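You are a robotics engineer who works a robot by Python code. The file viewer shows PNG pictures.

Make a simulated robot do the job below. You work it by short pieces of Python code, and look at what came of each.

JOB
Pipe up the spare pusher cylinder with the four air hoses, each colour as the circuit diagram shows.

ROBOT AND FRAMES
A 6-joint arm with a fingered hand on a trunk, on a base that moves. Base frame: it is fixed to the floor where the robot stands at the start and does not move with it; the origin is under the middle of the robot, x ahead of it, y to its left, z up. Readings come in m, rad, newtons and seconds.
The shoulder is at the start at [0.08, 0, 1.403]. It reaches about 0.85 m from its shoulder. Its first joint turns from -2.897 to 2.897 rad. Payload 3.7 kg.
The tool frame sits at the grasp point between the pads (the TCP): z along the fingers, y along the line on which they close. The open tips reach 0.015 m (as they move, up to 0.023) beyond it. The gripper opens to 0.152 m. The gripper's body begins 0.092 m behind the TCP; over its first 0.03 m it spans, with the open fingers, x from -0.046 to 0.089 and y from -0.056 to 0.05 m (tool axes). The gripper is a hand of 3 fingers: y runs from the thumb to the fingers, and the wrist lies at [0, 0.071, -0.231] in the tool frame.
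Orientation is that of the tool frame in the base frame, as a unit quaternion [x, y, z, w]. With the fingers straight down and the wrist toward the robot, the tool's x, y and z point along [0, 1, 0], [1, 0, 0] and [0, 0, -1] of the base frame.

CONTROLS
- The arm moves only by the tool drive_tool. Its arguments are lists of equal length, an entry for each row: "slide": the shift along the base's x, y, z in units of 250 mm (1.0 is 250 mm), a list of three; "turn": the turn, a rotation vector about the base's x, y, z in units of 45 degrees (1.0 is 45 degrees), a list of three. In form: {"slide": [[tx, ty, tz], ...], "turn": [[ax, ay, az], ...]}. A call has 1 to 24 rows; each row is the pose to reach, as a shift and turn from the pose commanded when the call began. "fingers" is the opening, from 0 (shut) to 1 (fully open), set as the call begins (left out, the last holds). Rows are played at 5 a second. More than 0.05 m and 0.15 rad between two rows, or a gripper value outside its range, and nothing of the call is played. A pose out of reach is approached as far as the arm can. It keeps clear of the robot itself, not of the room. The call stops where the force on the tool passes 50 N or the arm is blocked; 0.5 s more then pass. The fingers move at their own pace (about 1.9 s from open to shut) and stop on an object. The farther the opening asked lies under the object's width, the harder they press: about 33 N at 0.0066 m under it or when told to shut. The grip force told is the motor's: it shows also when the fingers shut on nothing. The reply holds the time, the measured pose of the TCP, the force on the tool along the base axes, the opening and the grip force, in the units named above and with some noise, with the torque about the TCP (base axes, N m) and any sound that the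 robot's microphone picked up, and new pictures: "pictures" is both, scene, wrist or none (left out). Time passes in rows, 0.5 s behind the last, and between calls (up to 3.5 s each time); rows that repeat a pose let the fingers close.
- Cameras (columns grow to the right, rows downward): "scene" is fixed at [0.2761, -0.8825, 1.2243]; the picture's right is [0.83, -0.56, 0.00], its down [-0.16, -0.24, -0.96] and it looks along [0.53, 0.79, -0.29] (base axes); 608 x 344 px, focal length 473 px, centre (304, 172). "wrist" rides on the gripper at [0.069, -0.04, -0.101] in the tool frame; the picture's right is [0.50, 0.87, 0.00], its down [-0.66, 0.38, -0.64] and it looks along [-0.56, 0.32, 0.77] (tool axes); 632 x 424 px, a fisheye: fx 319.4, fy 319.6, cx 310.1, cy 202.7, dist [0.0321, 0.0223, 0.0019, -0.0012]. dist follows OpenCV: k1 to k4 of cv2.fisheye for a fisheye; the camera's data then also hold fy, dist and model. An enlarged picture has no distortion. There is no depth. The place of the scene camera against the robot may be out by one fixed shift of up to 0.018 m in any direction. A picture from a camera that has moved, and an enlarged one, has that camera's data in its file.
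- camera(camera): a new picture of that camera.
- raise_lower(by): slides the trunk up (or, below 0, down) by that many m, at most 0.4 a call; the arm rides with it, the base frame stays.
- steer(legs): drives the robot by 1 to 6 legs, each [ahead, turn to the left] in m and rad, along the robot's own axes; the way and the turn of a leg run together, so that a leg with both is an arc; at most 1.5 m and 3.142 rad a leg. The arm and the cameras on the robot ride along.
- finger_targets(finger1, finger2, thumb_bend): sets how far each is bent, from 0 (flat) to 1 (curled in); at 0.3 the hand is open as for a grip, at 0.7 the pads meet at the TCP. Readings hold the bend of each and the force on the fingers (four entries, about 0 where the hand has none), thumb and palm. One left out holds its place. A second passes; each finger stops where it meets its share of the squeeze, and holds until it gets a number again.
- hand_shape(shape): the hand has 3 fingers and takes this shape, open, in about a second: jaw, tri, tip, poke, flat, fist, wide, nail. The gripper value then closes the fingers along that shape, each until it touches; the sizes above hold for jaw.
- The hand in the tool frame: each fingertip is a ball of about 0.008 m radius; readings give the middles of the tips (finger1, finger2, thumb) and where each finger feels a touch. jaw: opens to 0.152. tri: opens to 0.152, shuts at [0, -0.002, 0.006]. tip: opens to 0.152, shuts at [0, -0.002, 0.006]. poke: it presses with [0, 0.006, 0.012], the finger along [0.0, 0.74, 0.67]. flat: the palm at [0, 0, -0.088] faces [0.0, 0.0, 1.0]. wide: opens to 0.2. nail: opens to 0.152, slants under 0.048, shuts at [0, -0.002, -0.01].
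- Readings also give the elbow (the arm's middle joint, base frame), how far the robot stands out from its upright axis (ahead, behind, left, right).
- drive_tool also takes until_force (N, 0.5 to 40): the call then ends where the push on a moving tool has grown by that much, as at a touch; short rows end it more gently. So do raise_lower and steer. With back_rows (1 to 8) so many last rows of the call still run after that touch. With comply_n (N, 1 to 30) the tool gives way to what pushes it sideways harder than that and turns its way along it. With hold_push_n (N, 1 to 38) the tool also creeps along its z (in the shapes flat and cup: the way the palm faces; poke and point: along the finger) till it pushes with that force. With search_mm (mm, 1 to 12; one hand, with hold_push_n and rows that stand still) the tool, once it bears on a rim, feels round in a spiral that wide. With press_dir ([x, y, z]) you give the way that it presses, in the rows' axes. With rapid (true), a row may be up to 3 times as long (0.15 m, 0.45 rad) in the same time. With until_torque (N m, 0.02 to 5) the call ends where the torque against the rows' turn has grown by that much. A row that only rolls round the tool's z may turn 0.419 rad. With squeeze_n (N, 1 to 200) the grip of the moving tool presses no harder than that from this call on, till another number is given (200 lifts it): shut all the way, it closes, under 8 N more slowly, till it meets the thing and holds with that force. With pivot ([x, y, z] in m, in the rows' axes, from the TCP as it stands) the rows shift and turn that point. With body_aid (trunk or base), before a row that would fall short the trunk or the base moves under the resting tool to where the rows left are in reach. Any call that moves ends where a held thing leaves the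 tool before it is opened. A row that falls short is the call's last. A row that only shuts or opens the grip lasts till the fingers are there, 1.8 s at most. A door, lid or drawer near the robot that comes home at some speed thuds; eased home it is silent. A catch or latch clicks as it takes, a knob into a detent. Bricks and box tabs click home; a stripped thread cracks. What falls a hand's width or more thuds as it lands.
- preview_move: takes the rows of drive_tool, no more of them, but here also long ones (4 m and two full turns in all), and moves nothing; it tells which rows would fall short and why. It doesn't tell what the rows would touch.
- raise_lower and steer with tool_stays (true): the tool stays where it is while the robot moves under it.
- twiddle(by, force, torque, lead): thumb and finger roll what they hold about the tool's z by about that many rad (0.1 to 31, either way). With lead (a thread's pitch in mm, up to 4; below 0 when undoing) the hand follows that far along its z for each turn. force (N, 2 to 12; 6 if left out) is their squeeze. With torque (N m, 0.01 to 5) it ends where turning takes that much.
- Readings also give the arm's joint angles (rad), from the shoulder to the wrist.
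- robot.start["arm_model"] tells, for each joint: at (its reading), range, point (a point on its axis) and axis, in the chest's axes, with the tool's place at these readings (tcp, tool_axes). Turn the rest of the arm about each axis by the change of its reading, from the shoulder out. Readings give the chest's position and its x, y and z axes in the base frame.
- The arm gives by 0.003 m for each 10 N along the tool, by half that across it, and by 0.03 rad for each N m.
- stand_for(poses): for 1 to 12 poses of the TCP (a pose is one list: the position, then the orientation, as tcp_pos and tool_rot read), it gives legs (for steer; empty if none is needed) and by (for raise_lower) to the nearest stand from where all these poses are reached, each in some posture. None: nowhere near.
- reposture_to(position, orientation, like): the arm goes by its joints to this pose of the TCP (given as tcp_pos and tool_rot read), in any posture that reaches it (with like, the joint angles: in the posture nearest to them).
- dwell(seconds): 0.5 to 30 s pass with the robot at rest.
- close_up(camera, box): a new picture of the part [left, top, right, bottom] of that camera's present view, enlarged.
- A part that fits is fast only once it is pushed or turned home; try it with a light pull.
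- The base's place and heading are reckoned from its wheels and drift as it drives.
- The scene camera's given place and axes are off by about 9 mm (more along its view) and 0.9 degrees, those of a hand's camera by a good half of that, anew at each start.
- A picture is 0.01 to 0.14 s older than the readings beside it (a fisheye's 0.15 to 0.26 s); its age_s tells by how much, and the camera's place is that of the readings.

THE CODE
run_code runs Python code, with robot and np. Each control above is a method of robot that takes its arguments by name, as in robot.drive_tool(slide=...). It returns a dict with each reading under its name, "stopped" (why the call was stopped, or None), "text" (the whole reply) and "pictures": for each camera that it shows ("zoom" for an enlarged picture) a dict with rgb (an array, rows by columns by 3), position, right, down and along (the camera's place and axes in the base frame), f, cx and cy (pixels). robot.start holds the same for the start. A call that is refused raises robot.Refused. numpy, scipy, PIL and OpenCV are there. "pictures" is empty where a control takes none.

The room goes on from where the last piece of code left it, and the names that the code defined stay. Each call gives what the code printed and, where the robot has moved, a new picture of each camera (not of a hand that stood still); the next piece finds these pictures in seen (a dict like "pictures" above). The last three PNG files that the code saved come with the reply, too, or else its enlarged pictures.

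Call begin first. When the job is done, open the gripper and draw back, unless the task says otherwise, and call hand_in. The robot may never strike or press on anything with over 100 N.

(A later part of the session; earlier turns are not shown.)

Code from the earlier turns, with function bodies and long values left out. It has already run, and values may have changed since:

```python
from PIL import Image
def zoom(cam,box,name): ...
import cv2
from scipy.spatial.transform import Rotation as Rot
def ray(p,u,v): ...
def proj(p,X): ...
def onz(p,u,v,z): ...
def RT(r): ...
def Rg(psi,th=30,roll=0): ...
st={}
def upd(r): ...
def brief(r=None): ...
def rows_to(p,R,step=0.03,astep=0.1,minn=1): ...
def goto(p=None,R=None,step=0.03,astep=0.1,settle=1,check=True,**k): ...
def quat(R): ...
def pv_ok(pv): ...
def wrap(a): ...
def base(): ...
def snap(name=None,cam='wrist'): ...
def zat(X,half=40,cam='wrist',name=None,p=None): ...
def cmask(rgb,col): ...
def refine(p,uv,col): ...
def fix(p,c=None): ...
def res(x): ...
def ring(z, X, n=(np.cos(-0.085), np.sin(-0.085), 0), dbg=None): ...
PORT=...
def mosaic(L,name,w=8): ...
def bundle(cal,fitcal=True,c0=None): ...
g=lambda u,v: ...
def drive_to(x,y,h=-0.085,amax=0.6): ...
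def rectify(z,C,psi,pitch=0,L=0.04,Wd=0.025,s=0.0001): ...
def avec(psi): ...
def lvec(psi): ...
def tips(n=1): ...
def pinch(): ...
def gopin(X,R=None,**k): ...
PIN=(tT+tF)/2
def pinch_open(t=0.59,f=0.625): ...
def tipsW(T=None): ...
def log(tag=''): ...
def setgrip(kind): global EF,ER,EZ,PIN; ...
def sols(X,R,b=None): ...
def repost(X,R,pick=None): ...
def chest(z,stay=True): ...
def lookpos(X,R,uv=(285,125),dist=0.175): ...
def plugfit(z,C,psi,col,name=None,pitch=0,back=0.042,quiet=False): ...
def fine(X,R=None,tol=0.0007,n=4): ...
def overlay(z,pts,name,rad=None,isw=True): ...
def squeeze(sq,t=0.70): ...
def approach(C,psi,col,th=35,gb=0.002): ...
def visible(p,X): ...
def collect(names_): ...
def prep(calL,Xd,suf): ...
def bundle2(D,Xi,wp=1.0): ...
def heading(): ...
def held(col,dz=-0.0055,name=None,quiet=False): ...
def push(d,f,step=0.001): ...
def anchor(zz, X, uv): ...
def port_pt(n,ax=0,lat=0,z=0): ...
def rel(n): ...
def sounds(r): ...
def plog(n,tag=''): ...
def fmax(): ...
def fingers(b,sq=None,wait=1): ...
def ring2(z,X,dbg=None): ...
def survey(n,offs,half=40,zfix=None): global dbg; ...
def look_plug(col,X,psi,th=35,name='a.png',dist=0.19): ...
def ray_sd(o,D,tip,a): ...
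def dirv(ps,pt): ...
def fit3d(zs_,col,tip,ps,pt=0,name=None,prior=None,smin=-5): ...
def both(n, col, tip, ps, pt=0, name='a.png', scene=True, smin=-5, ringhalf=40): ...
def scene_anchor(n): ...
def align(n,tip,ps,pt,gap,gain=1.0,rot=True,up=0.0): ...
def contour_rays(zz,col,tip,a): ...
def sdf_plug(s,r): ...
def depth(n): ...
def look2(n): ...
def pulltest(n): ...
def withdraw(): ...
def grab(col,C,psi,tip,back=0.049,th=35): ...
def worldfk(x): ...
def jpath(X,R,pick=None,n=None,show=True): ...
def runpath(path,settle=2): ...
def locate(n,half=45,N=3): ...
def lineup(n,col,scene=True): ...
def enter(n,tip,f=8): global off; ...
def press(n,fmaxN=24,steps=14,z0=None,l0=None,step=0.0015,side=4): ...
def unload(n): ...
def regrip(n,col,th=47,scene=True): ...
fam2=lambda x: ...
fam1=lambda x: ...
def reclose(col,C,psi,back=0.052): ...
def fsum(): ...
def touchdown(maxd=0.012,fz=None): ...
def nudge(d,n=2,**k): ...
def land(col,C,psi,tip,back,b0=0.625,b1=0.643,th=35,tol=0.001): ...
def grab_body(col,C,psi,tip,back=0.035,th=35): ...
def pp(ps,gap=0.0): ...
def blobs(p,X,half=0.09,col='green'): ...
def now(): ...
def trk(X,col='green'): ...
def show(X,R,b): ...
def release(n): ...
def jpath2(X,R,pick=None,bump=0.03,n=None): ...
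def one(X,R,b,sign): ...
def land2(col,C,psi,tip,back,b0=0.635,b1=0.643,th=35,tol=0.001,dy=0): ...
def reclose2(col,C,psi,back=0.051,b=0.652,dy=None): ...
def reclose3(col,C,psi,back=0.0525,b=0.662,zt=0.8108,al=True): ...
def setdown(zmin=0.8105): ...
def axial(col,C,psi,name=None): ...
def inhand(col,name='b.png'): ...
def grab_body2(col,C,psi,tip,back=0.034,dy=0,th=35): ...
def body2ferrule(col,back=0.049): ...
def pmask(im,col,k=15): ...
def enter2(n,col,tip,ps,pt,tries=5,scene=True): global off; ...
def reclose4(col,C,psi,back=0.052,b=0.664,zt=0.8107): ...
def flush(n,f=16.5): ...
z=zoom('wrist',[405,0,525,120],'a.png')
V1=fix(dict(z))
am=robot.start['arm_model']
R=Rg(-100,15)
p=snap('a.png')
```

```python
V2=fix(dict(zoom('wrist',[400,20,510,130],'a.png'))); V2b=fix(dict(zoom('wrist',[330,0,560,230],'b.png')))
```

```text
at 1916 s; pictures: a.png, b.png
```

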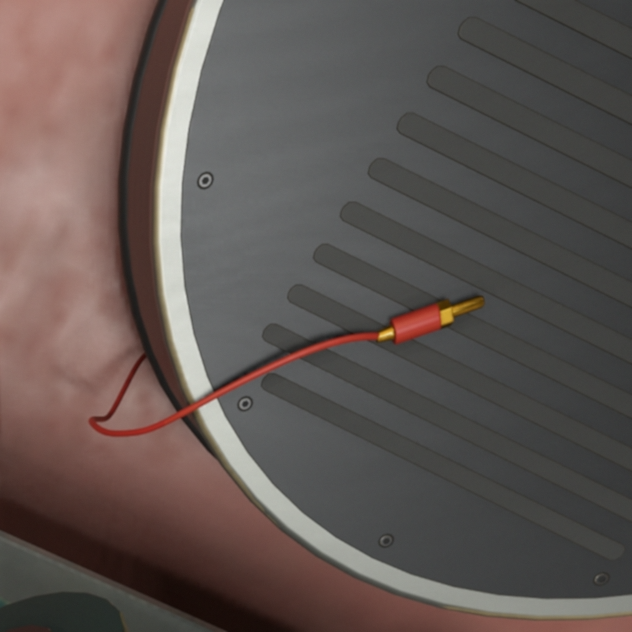

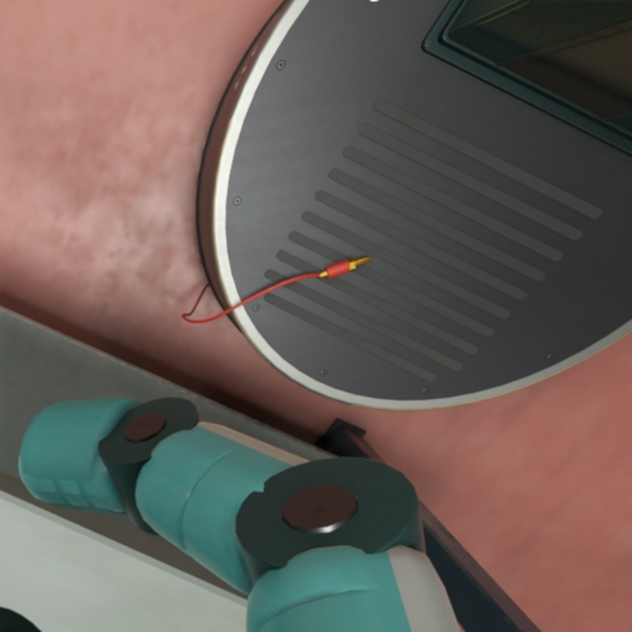

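```python
def tri(obs):
    A=np.zeros((3,3)); b=np.zeros(3); L=[]
    for p,uv in obs:
        o,d=ray(p,*uv); d=d/np.linalg.norm(d); M=np.eye(3)-np.outer(d,d); A+=M; b+=M@o; L.append((o,M))
    X=np.linalg.solve(A,b); return X,max(np.linalg.norm(M@(X-o)) for o,M in L)
for nm,a,b in (('tip',(410,429),(483,300)),('ferrule',(341,387),(379,338)),('screw',(231,346),(245,403)),('screw2',(388,134),(205,181)),('screw3',(193,546),(386,540))):
    print(nm,tri([(V1,a),(V2,b)]))
# the hose: match along the two curves
c1=np.array([(341,387),(330,366),(305,345),(270,327),(230,315),(190,305),(160,299),(140,289),(127,279),(124,295),(125,311),(150,312),(178,312)],float)
c2=np.array([(379,338),(350,337),(315,347),(270,367),(225,390),(190,408),(160,424),(130,433),(108,433),(96,427),(91,421),(105,418),(115,405),(128,380),(145,357)],float)
def dens(c,n=300):
    s=np.r_[0,np.cumsum(np.hypot(*np.diff(c,axis=0).T))]; t=np.linspace(0,s[-1],n); return np.c_[np.interp(t,s,c[:,0]),np.interp(t,s,c[:,1])]
d2=dens(c2)
for uv in c1:
    r=[tri([(V1,uv),(V2,w)]) for w in d2]; e=np.array([x[1] for x in r])
    k=[i for i in range(len(e)) if (i==0 or e[i]<=e[i-1]) and (i==len(e)-1 or e[i]<=e[i+1]) and e[i]<0.004]
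    print(uv,[(r[i][0].round(3).tolist(),round(e[i]*1e3,1)) for i in k])
for h in (0.1,0.15,0.2): print('shelf',h,onz(V2b,0,305,h).round(3),onz(V2b,200,400,h).round(3),onz(V2b,320,452,h).round(3))
print('foot',onz(V2b,337,420,0.005),onz(V2b,366,432,0.005))
```

```text
tip (array([0.3395, 0.2445, 0.2681]), np.float64(0.00022511880211853255))
ferrule (array([0.3711, 0.2059, 0.2672]), np.float64(0.00040821687625147707))
screw (array([0.4235, 0.159 , 0.2571]), np.float64(0.0003283446477842964))
screw2 (array([0.3279, 0.0825, 0.2596]), np.float64(0.000428743961008398))
screw3 (array([0.4684, 0.2726, 0.2588]), np.float64(0.000334891064135933))
[341. 387.] [([0.371, 0.206, 0.267], np.float64(0.4))]
[330. 366.] [([0.375, 0.192, 0.269], np.float64(0.0))]
[305. 345.] [([0.386, 0.174, 0.271], np.float64(0.1))]
[270. 327.] [([0.403, 0.157, 0.273], np.float64(0.1))]
[230. 315.] [([0.422, 0.141, 0.266], np.float64(0.1))]
[190. 305.] [([0.441, 0.127, 0.256], np.float64(0.0)), ([0.43, 0.125, 0.087], np.float64(3.6))]
[160. 299.] [([0.455, 0.116, 0.24], np.float64(0.0)), ([0.448, 0.115, 0.107], np.float64(0.1))]
[140. 289.] [([0.465, 0.105, 0.226], np.float64(0.1)), ([0.462, 0.104, 0.164], np.float64(0.1))]
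[127. 279.] [([0.47, 0.095, 0.198], np.float64(0.0)), ([0.469, 0.095, 0.178], np.float64(0.1))]
[124. 295.] [([0.473, 0.104, 0.179], np.float64(0.1)), ([0.472, 0.103, 0.145], np.float64(0.2))]
[125. 311.] [([0.474, 0.114, 0.164], np.float64(0.0)), ([0.472, 0.113, 0.104], np.float64(0.1))]
[150. 312.] [([0.461, 0.121, 0.207], np.float64(0.1)), ([0.454, 0.121, 0.07], np.float64(0.1))]
[178. 312.] [([0.447, 0.128, 0.235], np.float64(0.1)), ([0.435, 0.129, 0.055], np.float64(1.0))]
shelf 0.1 [ 0.55  -0.164  0.1  ] [0.588 0.187 0.1  ] [0.603 0.395 0.1  ]
shelf 0.15 [ 0.54  -0.159  0.15 ] [0.576 0.175 0.15 ] [0.59  0.373 0.15 ]
shelf 0.2 [ 0.53  -0.153  0.2  ] [0.564 0.163 0.2  ] [0.578 0.351 0.2  ]
foot [0.5689 0.4308 0.005 ] [0.572  0.4838 0.005 ]
at 1916 s; pictures: none, as the robot has not moved
```

```python
gopin([0.37,-0.07,1.0],Rg(-112,12),step=0.02,astep=0.08); brief(); print(st['r']['stands out'])
upd(robot.raise_lower(by=-0.17)); print(st['r']['stands out'],pinch()); s=snap('b.png','scene'); p=snap('a.png')
```

```text
t 1917.2 p [0.3675, -0.0762, 1.0076] F [0.4, -0.2, 0.1] q [1.087, 0.005, 0.0, 2.136, -0.576, -1.419, -2.522] bend [0.61, 0.61, 0.99] ff [0.1, 0.0, 0.0, 0.0, 0.0, 0.0] stop None {}
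[0.268, 0.268, 0.304, 0.391]
[0.268, 0.268, 0.304, 0.39] [ 0.372  -0.0694  0.8327]
at 1920 s; pictures: scene, wrist, b.png, a.png
```

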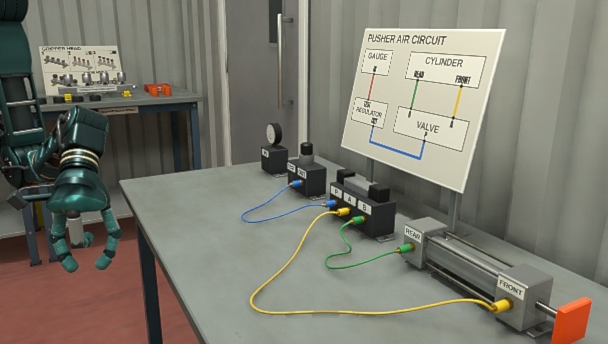

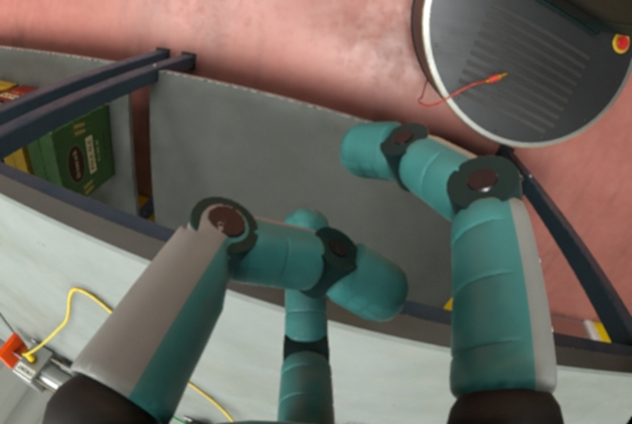

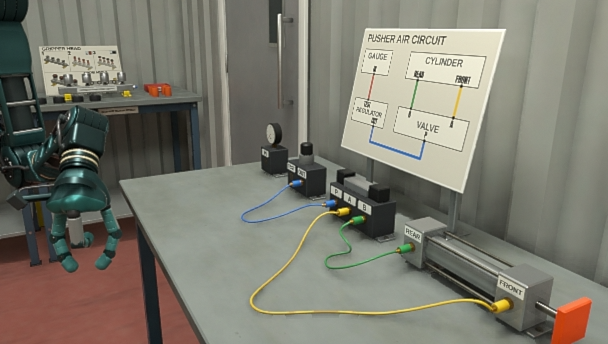

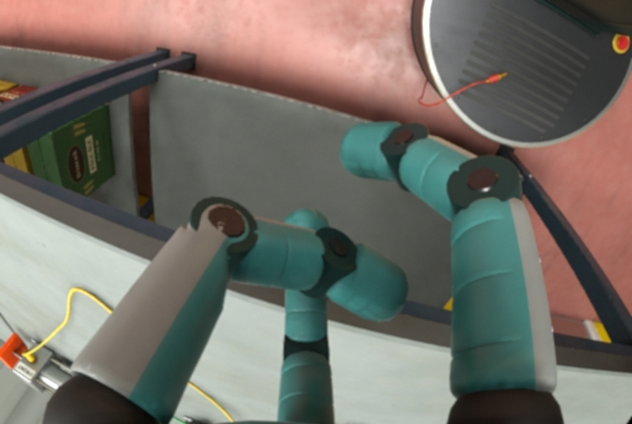

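```python
upd(robot.raise_lower(by=-0.32)); print(base(),pinch(),st['r']['stands out']); p=snap('a.png')
def prev(X,R,via=None):
    P=[]; p0,R0=st['p'],st['R']; sl=[];tu=[]
    pts=([via] if via is not None else [])+[np.array(X)]
    cur=p0
    for k,Xk in enumerate(pts):
        pk=np.array(Xk)-R@PIN
        for i in range(1,9):
            f=i/8; sl.append([float(x) for x in (cur+(pk-cur)*f-p0)/0.25]); g=f if k==0 else 1
            tu.append([float(x) for x in Rot.from_matrix(R@R0.T).as_rotvec()*g/(np.pi/4)])
        cur=pk
    return robot.preview_move(slide=sl,turn=tu)['text'].split('\nfingertips')[0]
for nm,X,h,th in (('arc',[0.468,0.103,0.215],-60,0),('arc',[0.468,0.103,0.215],-65,10),('arc hi',[0.458,0.112,0.235],-60,0),('plate',[0.40,0.16,0.269],-65,10),('plate+1',[0.40,0.16,0.28],-65,10),('plate+3',[0.40,0.16,0.30],-65,10)):
    R=Rg(h,th); print(nm,show(X,R,base()),prev(X,R,via=np.array(X)+[0,0,0.12]))
```

```text
(0.2285, 0.3005, -0.114, 0.9614) [ 0.372  -0.0685  0.5116] [0.268, 0.268, 0.304, 0.391]
arc [[0.69, -0.15, 1.16, -0.45, -0.36, -2.53], [0.69, -0.15, 1.16, 2.69, 0.36, 0.61]] would fall short: row 16 (row 16: the arm would meet the robot's body; short by 0.011 m and 0.0 rad; no clear posture reaches the last pose from here; it does with the base -0.1 m ahead and 0.0 to the left and the trunk moved by -0.15; it does with the tool turned by [-0.14, 0.227, 0.0] rad about the base axes; with body_aid the robot looks for a place from which the rows are in reach)
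arc [[0.57, -0.21, 1.14, -1.27, -0.35, -1.6], [0.57, -0.21, 1.14, 1.88, 0.35, 1.55]] would fall short: row 8, 9, 10, 11, 15, 16 (row 8: the arm would meet the robot's body; short by 0.034 m and 0.105 rad; no clear posture reaches the last pose from here; it does with the base -0.1 m ahead and 0.0 to the left and the trunk moved by -0.15; it does with the tool turned by [0.471, 0.227, 0.0] rad about the base axes; with body_aid the robot looks for a place from which the rows are in reach)
arc hi [[0.7, -0.23, 1.33, -0.36, -0.44, -2.63], [0.7, -0.23, 1.33, 2.78, 0.44, 0.51]] would fall short: row 16 (row 16: the arm would meet the robot's body; short by 0.015 m and 0.0 rad; no clear posture reaches the last pose from here; it does with the base -0.1 m ahead and 0.0 to the left; with body_aid the robot looks for a place from which the rows are in reach)
plate [[0.56, -0.54, 1.59, -1.01, -0.42, -1.86], [0.56, -0.54, 1.59, 2.13, 0.42, 1.28]] would fall short: row 6, 7, 8, 9, 10, 11, 12, 13, 14, 15, 16 (row 6: the arm would meet the robot's body; short by 0.027 m and 0.087 rad; another posture of the arm reaches the last pose; with body_aid the robot looks for a place from which the rows are in reach)
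plate+1 [[0.56, -0.56, 1.65, -0.94, -0.44, -1.94], [0.56, -0.56, 1.65, 2.2, 0.44, 1.2]] would fall short: row 6, 7, 8, 9, 10, 11, 12, 13, 14, 15, 16 (row 6: the arm would meet the robot's body; short by 0.027 m and 0.087 rad; another posture of the arm reaches the last pose; with body_aid the robot looks for a place from which the rows are in reach)
plate+3 [[0.56, -0.59, 1.75, -0.83, -0.48, -2.06], [0.56, -0.59, 1.75, 2.31, 0.48, 1.08]] would fall short: row 6, 7, 8, 9, 10, 11, 12, 13, 14, 15, 16 (row 6: the arm would meet the robot's body; short by 0.026 m and 0.087 rad; another posture of the arm reaches the last pose; with body_aid the robot looks for a place from which the rows are in reach)
at 1924 s; pictures: scene, wrist, a.png
```

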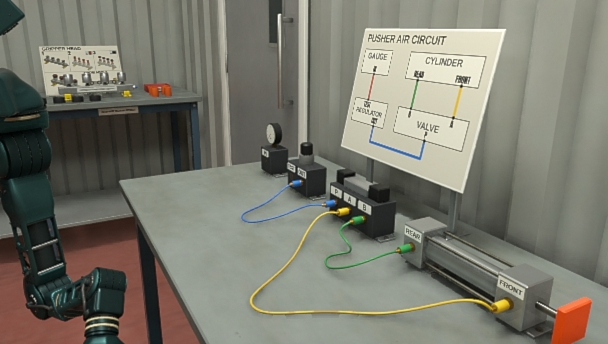

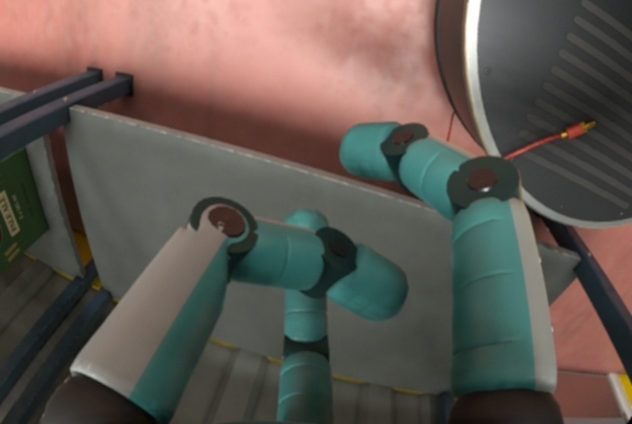

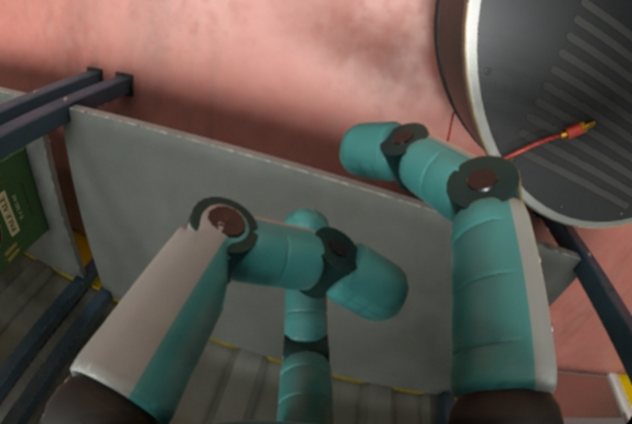

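```python
HP=np.array([0.465,0.105,0.226]); RING=np.array([0,0.012,-0.014])
for h,th in ((-62,-20),(-62,-30),(-68,-30)):
    R=Rg(h,th); X=HP-R@RING+R@PIN
    print(h,th,X.round(3),show(X,R,base()),prev(X,R,via=X-0.10*R[:,2]+[0,0,0.03]))
```

```text
-62 -20 [0.463 0.108 0.207] [[0.77, 0.09, 0.89, -0.11, -0.64, -2.87]] would fall short: row 16 (row 16: the arm would meet the robot's body; short by 0.004 m and 0.0 rad; the last pose is in reach with the trunk moved by -0.3 m; with body_aid the robot looks for a place from which the rows are in reach)
-62 -30 [0.462 0.111 0.208] [[0.8, 0.28, 0.56, -0.05, -0.67, -2.93]] every row is in reach
-68 -30 [0.462 0.112 0.208] [[0.82, 0.27, 0.58, -0.07, -0.68, -2.83]] would fall short: row 16 (row 16: the arm would meet the robot's body; short by 0.011 m and 0.0 rad; no clear posture reaches the last pose from here; it does with the base -0.1 m ahead and 0.0 to the left and the trunk moved by -0.15; with body_aid the robot looks for a place from which the rows are in reach)
at 1924 s; pictures: scene, wrist
```

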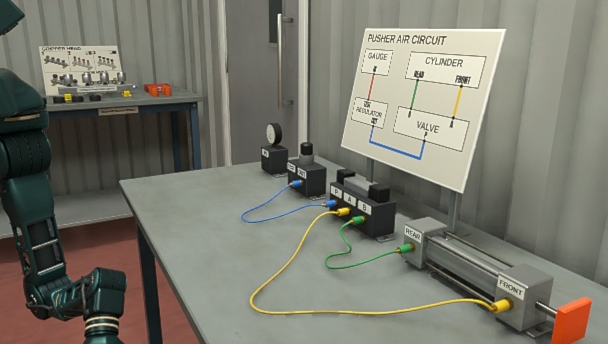

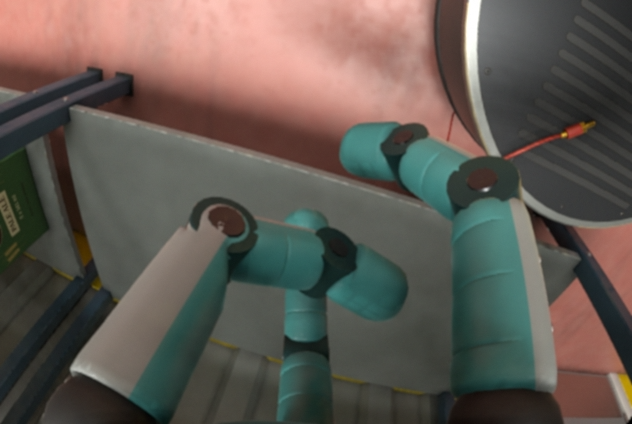

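```python
upd(robot.raise_lower(by=-0.10)); print(base(),pinch())
for HP in (np.array([0.468,0.101,0.215]),np.array([0.470,0.097,0.202])):
  for h,th in ((-60,-30),(-64,-35),(-62,-45)):
    R=Rg(h,th); X=HP-R@RING+R@PIN
    print(HP,h,th,X.round(3),show(X,R,base()),prev(X,R,via=X-0.10*R[:,2]+[0,0,0.03])[:110])
```

```text
(0.2285, 0.3005, -0.114, 0.8586) [ 0.372  -0.0692  0.4112]
[0.468 0.101 0.215] -60 -30 [0.464 0.107 0.197] [[0.79, 0.06, 1.3, -0.03, -1.19, -2.99]] would fall short: row 8, 9 (row 8: joint 6 at its end (1 is at the shoulder); short by 0.006 m and 0.035 rad; 
[0.468 0.101 0.215] -64 -35 [0.464 0.109 0.198] [[0.81, 0.13, 1.19, -0.02, -1.24, -2.95]] every row is in reach
[0.468 0.101 0.215] -62 -45 [0.463 0.111 0.2  ] [[0.82, 0.28, 0.9, 0.01, -1.27, -3.0]] would fall short: row 8, 9 (row 8: joint 6 at its end (1 is at the shoulder); short by 0.004 m and 0.035 rad; 
[0.47  0.097 0.202] -60 -30 [0.466 0.103 0.184] [[0.79, 0.09, 1.21, -0.03, -1.13, -2.99]] would fall short: row 8, 9 (row 8: joint 6 at its end (1 is at the shoulder); short by 0.006 m and 0.035 rad; 
[0.47  0.097 0.202] -64 -35 [0.466 0.105 0.185] [[0.82, 0.16, 1.09, -0.02, -1.17, -2.95]] every row is in reach
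[0.47  0.097 0.202] -62 -45 [0.465 0.107 0.187] [] would fall short: row 8, 9, 10 (row 8: joint 6 at its end (1 is at the shoulder); short by 0.004 m and 0.035 r
at 1926 s; pictures: scene, wrist
```

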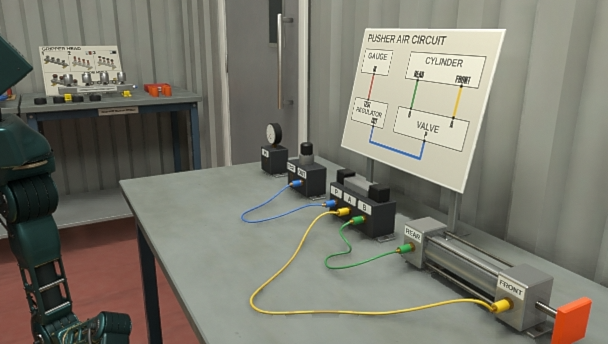

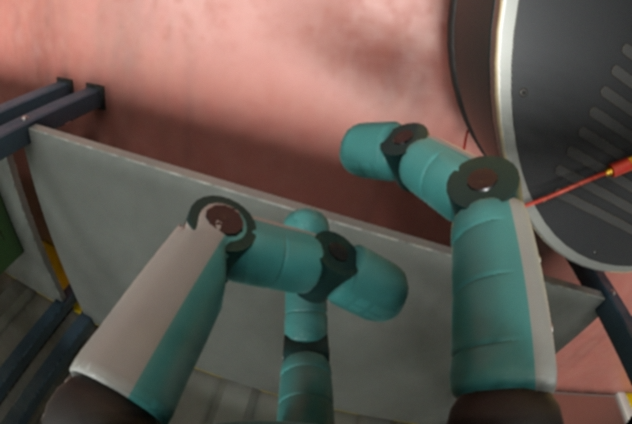

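```python
p2=snap(); print('shelf corner',tri([(fix(p),(70,104)),(fix(p2),(33,124))]))
fingers(0.56,12); HP=np.array([0.468,0.101,0.215]); R=Rg(-65,-35); X=HP-R@RING+R@PIN
gopin([0.44,0.0,0.38],Rg(-85,-15),step=0.015,astep=0.06); gopin(X-0.10*R[:,2]+[0,0,0.02],R,step=0.012,astep=0.06,settle=2); tips(); brief(); print(st['r']['elbow'],st['r']['stands out'])
W1=fix(snap('a.png')); W1z=fix(zat(HP,100,name='b.png'))
```

```text
shelf corner (array([ 0.5048, -0.616 ,  0.1708]), np.float64(0.0009747944451974606))
t 1933.8 p [0.4926, 0.0468, 0.2996] F [0.09, 0.14, -0.13] q [0.859, 0.234, 0.0, 1.447, -0.01, -1.599, -2.978] bend [0.56, 0.56, 1.0] ff [0.0, 0.0, 0.0, 0.0, 0.1, 0.1] stop None {}
[0.3769, 0.194, 0.5355] [0.381, 0.268, 0.304, 0.37]
at 1934 s; pictures: scene, wrist, a.png, b.png
```

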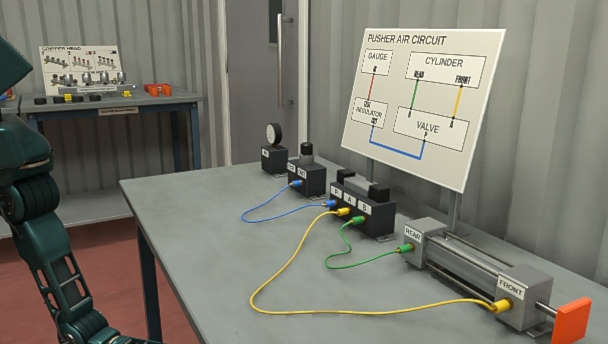

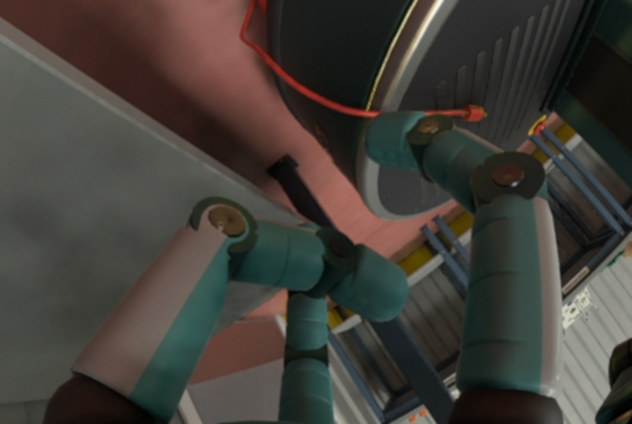

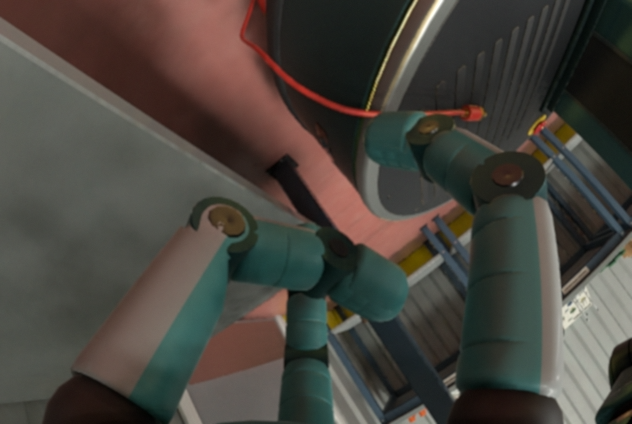

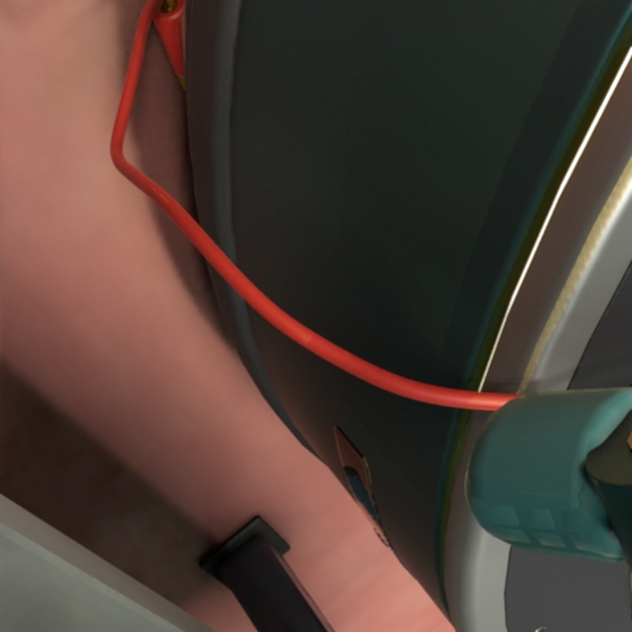

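```python
z=zoom('wrist',[225,0,305,80],'a.png')
im=W1['rgb'].copy()
for X_ in ([0.422,0.141,0.266],[0.441,0.127,0.256],[0.455,0.116,0.24],[0.465,0.105,0.226],[0.468,0.101,0.215],[0.47,0.095,0.198],[0.473,0.104,0.179],[0.472,0.103,0.145],[0.472,0.113,0.104],[0.454,0.121,0.07],[0.435,0.129,0.055]):
    cv2.circle(im,tuple(proj(W1,X_).round().astype(int)),2,(0,255,0),-1)
Image.fromarray(im[:212,200:516]).resize((948,636)).save('b.png')
```

```text
at 1934 s; pictures: a.png, b.png
```

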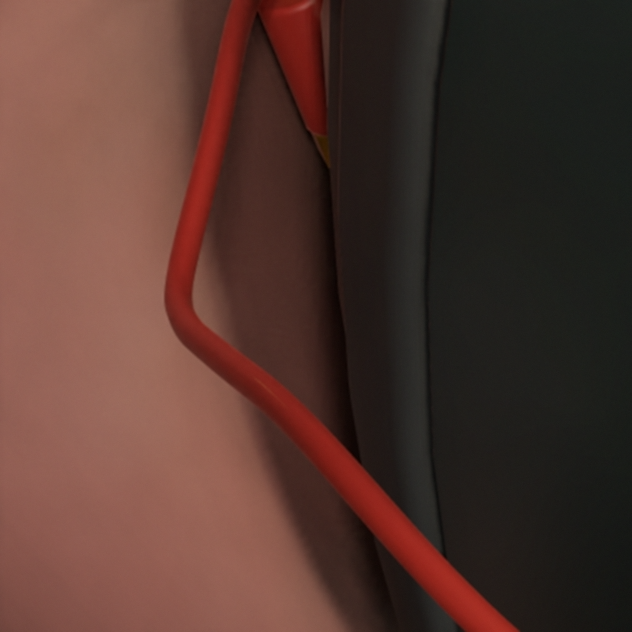

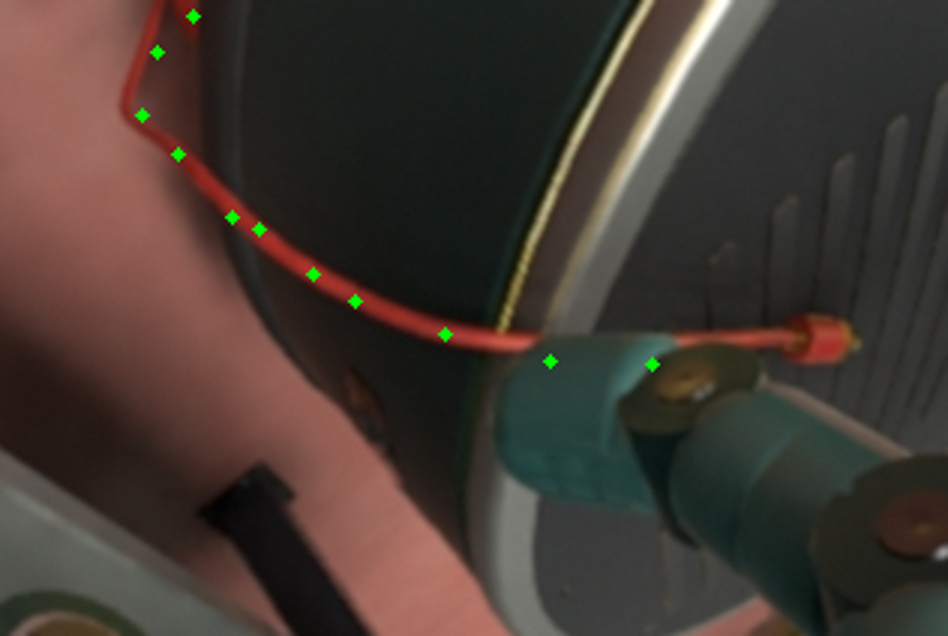

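```python
HP=np.array([0.469,0.099,0.208]); R=Rg(-66,-35); X=HP-R@RING+R@PIN
gopin(X-0.045*R[:,2],R,step=0.008,settle=2); tips(); W2=fix(snap()); za=zat(HP,90)
r=gopin(X,R,step=0.005,settle=2,until_force=3); tips(); log(); brief(); W3=fix(snap()); zb=zat(HP,90)
Image.fromarray(np.hstack([za['rgb'],zb['rgb']])).save('a.png'); print(proj(W3,HP))
```

```text
pin [0.467  0.107  0.1938] F [0.07, -0.04, 0.14] f1 [0.0298 0.0169 0.0064] f2 [-0.0294  0.0167  0.0063] th [-0.0002  0.0288 -0.0406] ff [0.0, 0.0] 0.0 Wz [0.197  0.1971 0.2425] 
t 1939.8 p [0.4712, 0.0975, 0.1927] F [0.07, -0.04, 0.14] q [0.829, 0.127, 0.0, 1.175, -0.019, -1.21, -2.923] bend [0.56, 0.56, 1.0] ff [0.0, 0.0, 0.0, 0.0, 0.0, 0.1] stop None {}
[329.9103 213.8675]
at 1940 s; pictures: scene, wrist, a.png
```

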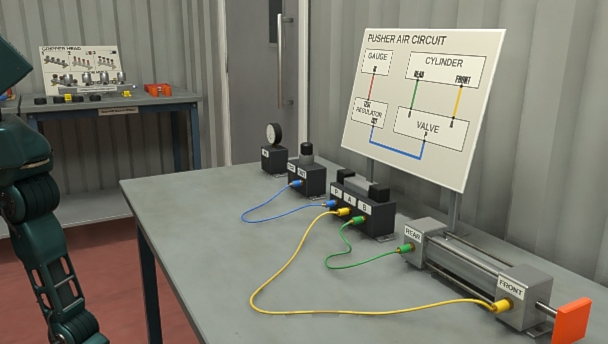

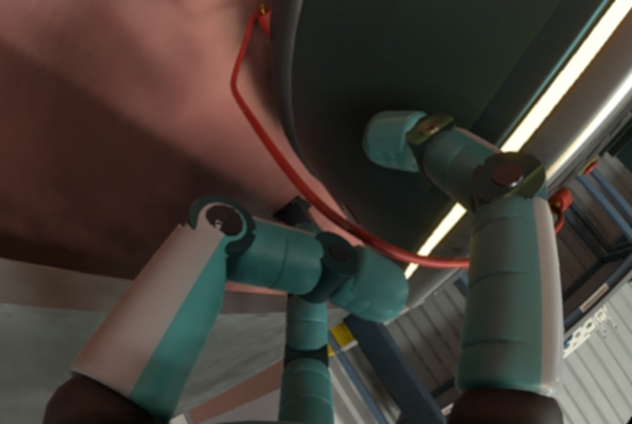

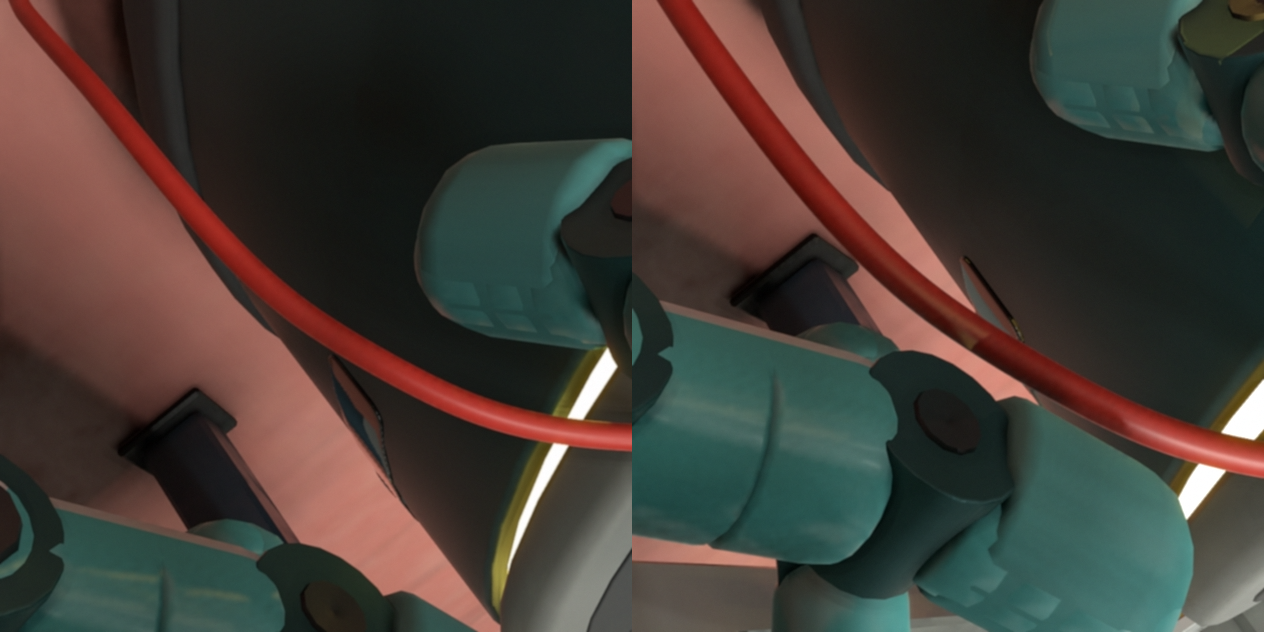

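```python
fingers(0.66,7,2); za=zat(HP,110); fingers(0.755,7,3); log(); brief(); zb=zat(HP,110); Image.fromarray(np.hstack([za['rgb'],zb['rgb']])).save('a.png')
```

```text
pin [0.467  0.1071 0.1938] F [0.25, 0.21, 0.19] f1 [0.0054 0.0024 0.0033] f2 [-0.0066  0.003   0.0035] th [ 0.0002  0.028  -0.0431] ff [0.0, 0.0] 0.1 Wz [0.1913 0.1915 0.2441] 
t 1945.6 p [0.4712, 0.0976, 0.1927] F [0.25, 0.21, 0.19] q [0.829, 0.127, 0.0, 1.175, -0.019, -1.21, -2.923] bend [0.72, 0.72, 1.0] ff [0.0, 0.0, 0.1, 0.0, 0.1, 0.1] stop None {}
at 1946 s; pictures: scene, wrist, a.png
```

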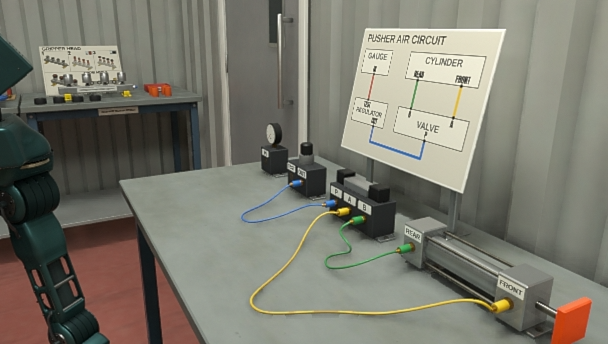

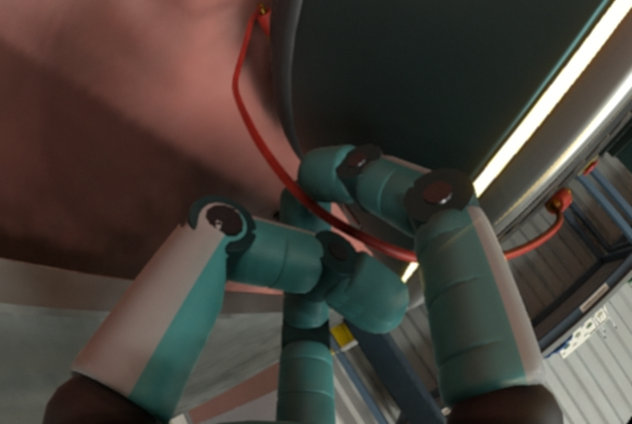

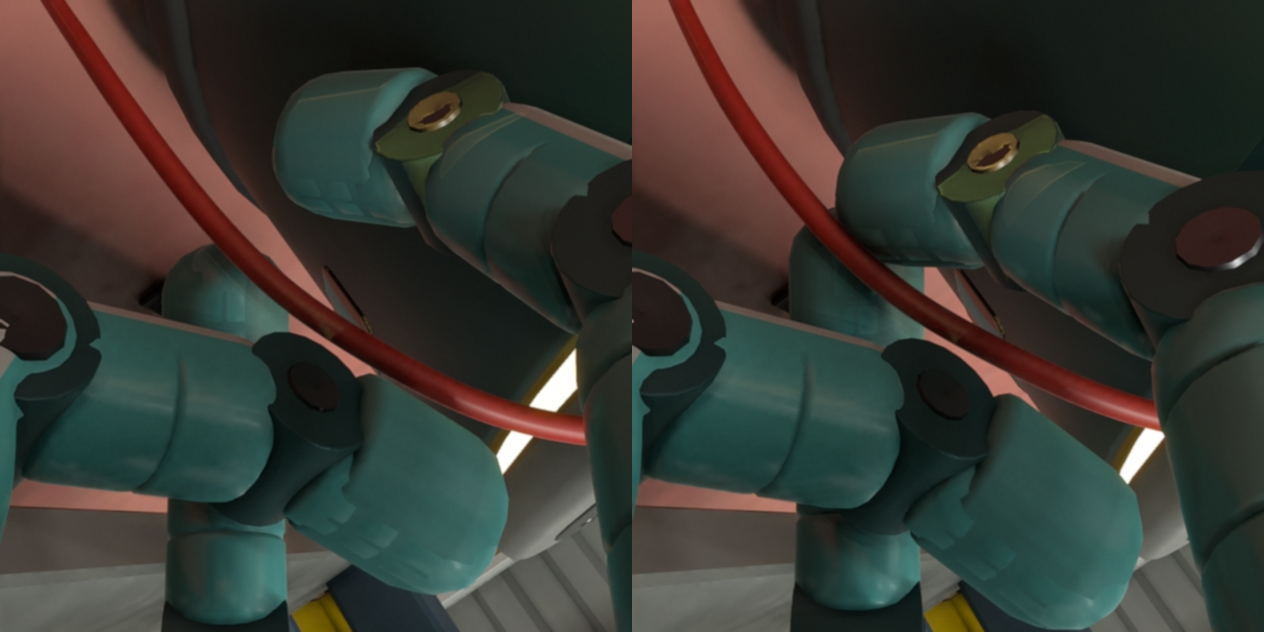

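```python
def gring(H,h,th,**k):
    R=Rg(h,th); r=gopin(np.array(H)-R@RING+R@PIN,R,**k)
    if sounds(r): print(sounds(r))
    return r
gring([0.478,0.065,0.22],-72,-28,step=0.005,astep=0.03,settle=2); log(); snap('a.png')
gring([0.46,0.03,0.28],-80,-15,step=0.006,astep=0.03,settle=2); log(); snap('b.png'); print(st['r']['stands out']); brief()
```

```text
pin [0.4756 0.0704 0.2001] F [0.16, 0.49, -0.07] f1 [0.0054 0.0024 0.0033] f2 [-0.0066  0.003   0.0035] th [ 0.0002  0.028  -0.0431] ff [0.0, 0.1] 0.0 Wz [0.1984 0.1985 0.2514] 
 pin [0.459  0.0329 0.2602] F [-0.24, 0.18, -0.22] f1 [0.0054 0.0024 0.0033] f2 [-0.0066  0.003   0.0035] th [ 0.0002  0.028  -0.0431] ff [0.1, 0.1] 0.0 Wz [0.26   0.26   0.3115] 
[0.32, 0.268, 0.304, 0.359]
t 1951.3 p [0.4607, 0.0229, 0.2626] F [-0.24, 0.18, -0.22] q [0.937, -0.003, 0.0, 1.656, -0.155, -1.244, -2.775] bend [0.72, 0.72, 1.0] ff [0.1, 0.1, 0.0, 0.0, 0.0, 0.0] stop None {}
at 1951 s; pictures: scene, wrist, a.png, b.png
```

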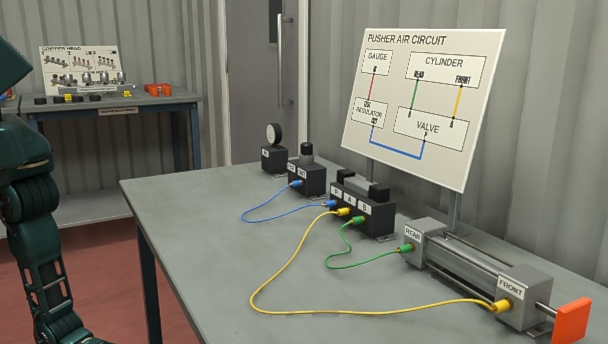

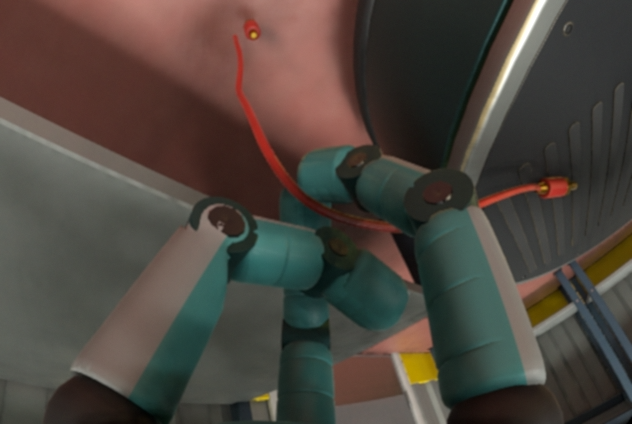

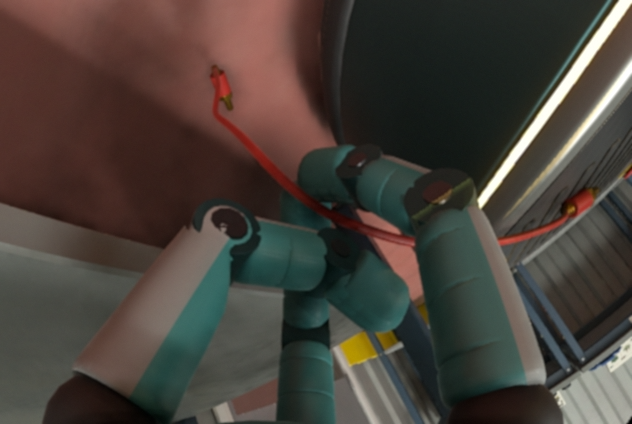

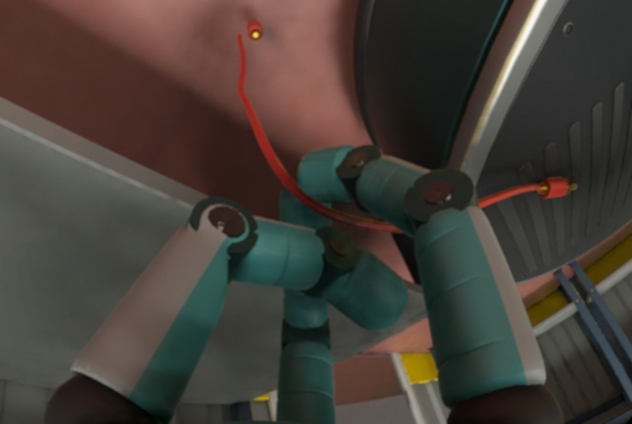

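```python
L=[]
for i in range(4):
    L.append(robot.close_up(camera='wrist',box=[205,0,295,90])['pictures']['zoom']['rgb'][::2,::2])
    if i<3: tips()
Image.fromarray(np.hstack(L)).save('a.png'); log()
```

```text
pin [0.4591 0.033  0.2601] F [-0.03, -0.13, -0.46] f1 [0.0054 0.0024 0.0033] f2 [-0.0066  0.003   0.0035] th [ 0.0003  0.0268 -0.0442] ff [0.0, 0.0] 0.0 Wz [0.2599 0.2599 0.3121]
at 1957 s; pictures: scene, wrist, a.png
```

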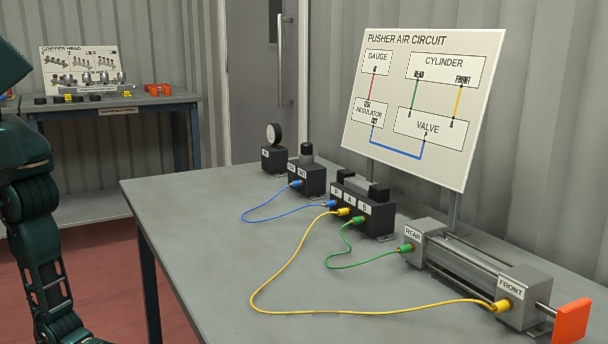

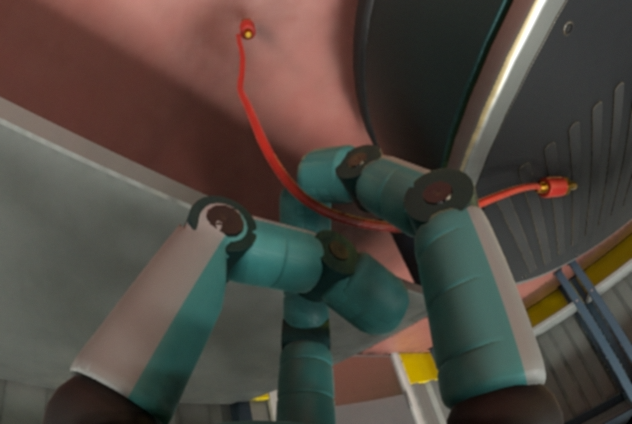

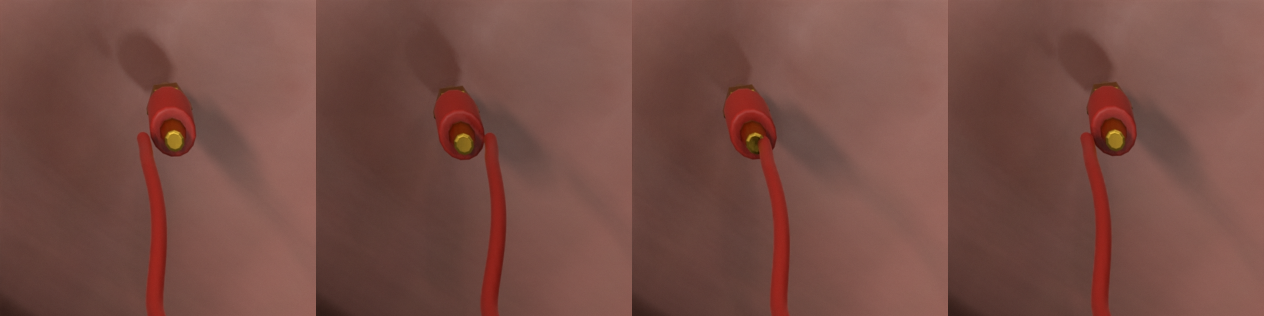

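```python
gring([0.43,0.02,0.34],-90,-8,step=0.005,astep=0.03,settle=1); snap('a.png')
gring([0.39,-0.01,0.42],-102,-2,step=0.005,astep=0.03,settle=2); log(); snap('b.png'); print(st['r']['stands out']); brief()
```

```text
pin [ 0.3909 -0.0102  0.4013] F [0.06, -0.13, -0.56] f1 [0.0054 0.0024 0.0033] f2 [-0.0066  0.003   0.0035] th [ 0.0005  0.0276 -0.0439] ff [0.0, 0.0] 0.1 Wz [0.4028 0.4026 0.4509] 
[0.268, 0.268, 0.304, 0.357]
t 1968.9 p [0.3889, -0.0194, 0.406] F [0.06, -0.13, -0.56] q [1.11, -0.014, 0.0, 2.194, -0.33, -1.593, -2.691] bend [0.72, 0.72, 1.0] ff [0.0, 0.0, 0.0, 0.1, 0.1, 0.0] stop None {}
at 1969 s; pictures: scene, wrist, a.png, b.png
```

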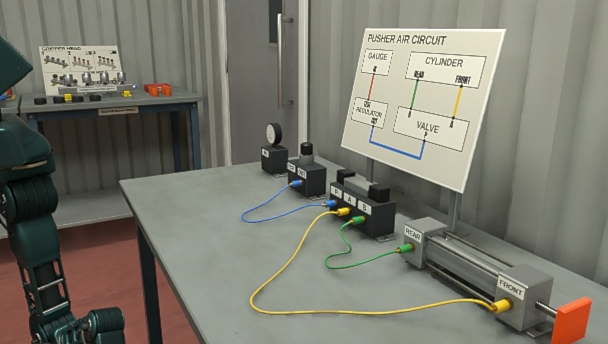

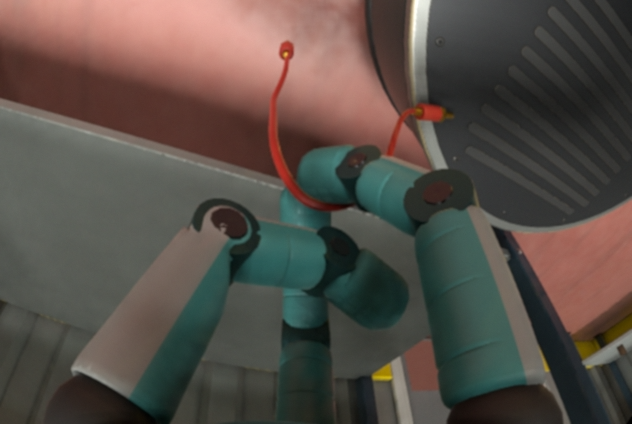

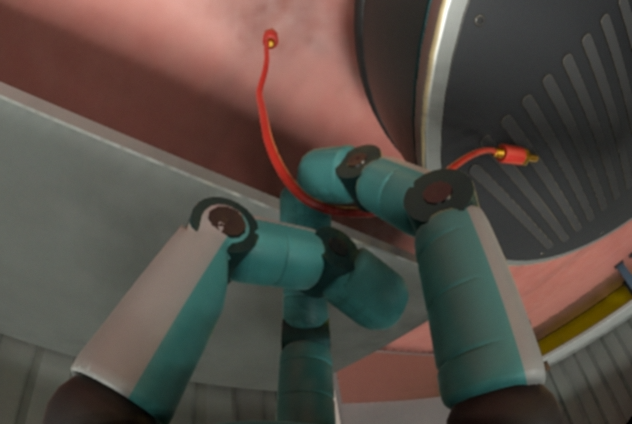

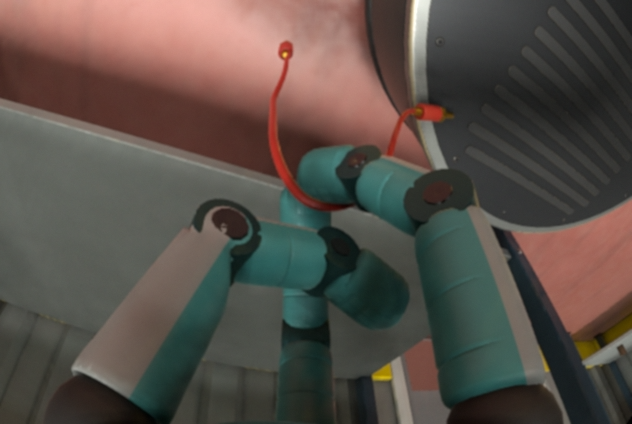

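```python
L=[]
for dz in (0.06,0.08,0.22,0.24):
    r=upd(robot.raise_lower(by=dz)); print(base()[3],pinch(),sounds(r),r['stopped']); L.append(snap()['rgb'][:260,180:500])
Image.fromarray(np.hstack(L)).save('a.png'); brief(); print(st['r']['stands out'])
```

```text
0.9197 [ 0.3913 -0.0094  0.4592] {} None
0.9994 [ 0.3896 -0.0114  0.5392] {} None
1.2181 [ 0.3909 -0.0115  0.7586] {} None
1.4581 [ 0.3916 -0.0112  0.9988] {} None
t 1982.4 p [0.3896, -0.0204, 1.0035] F [0.9, 0.1, -0.8] q [1.112, -0.012, 0.0, 2.196, -0.33, -1.597, -2.693] bend [0.72, 0.72, 1.0] ff [0.0, 0.1, 0.1, 0.0, 0.0, 0.0] stop None {}
[0.268, 0.268, 0.304, 0.357]
at 1983 s; pictures: scene, wrist, a.png
```

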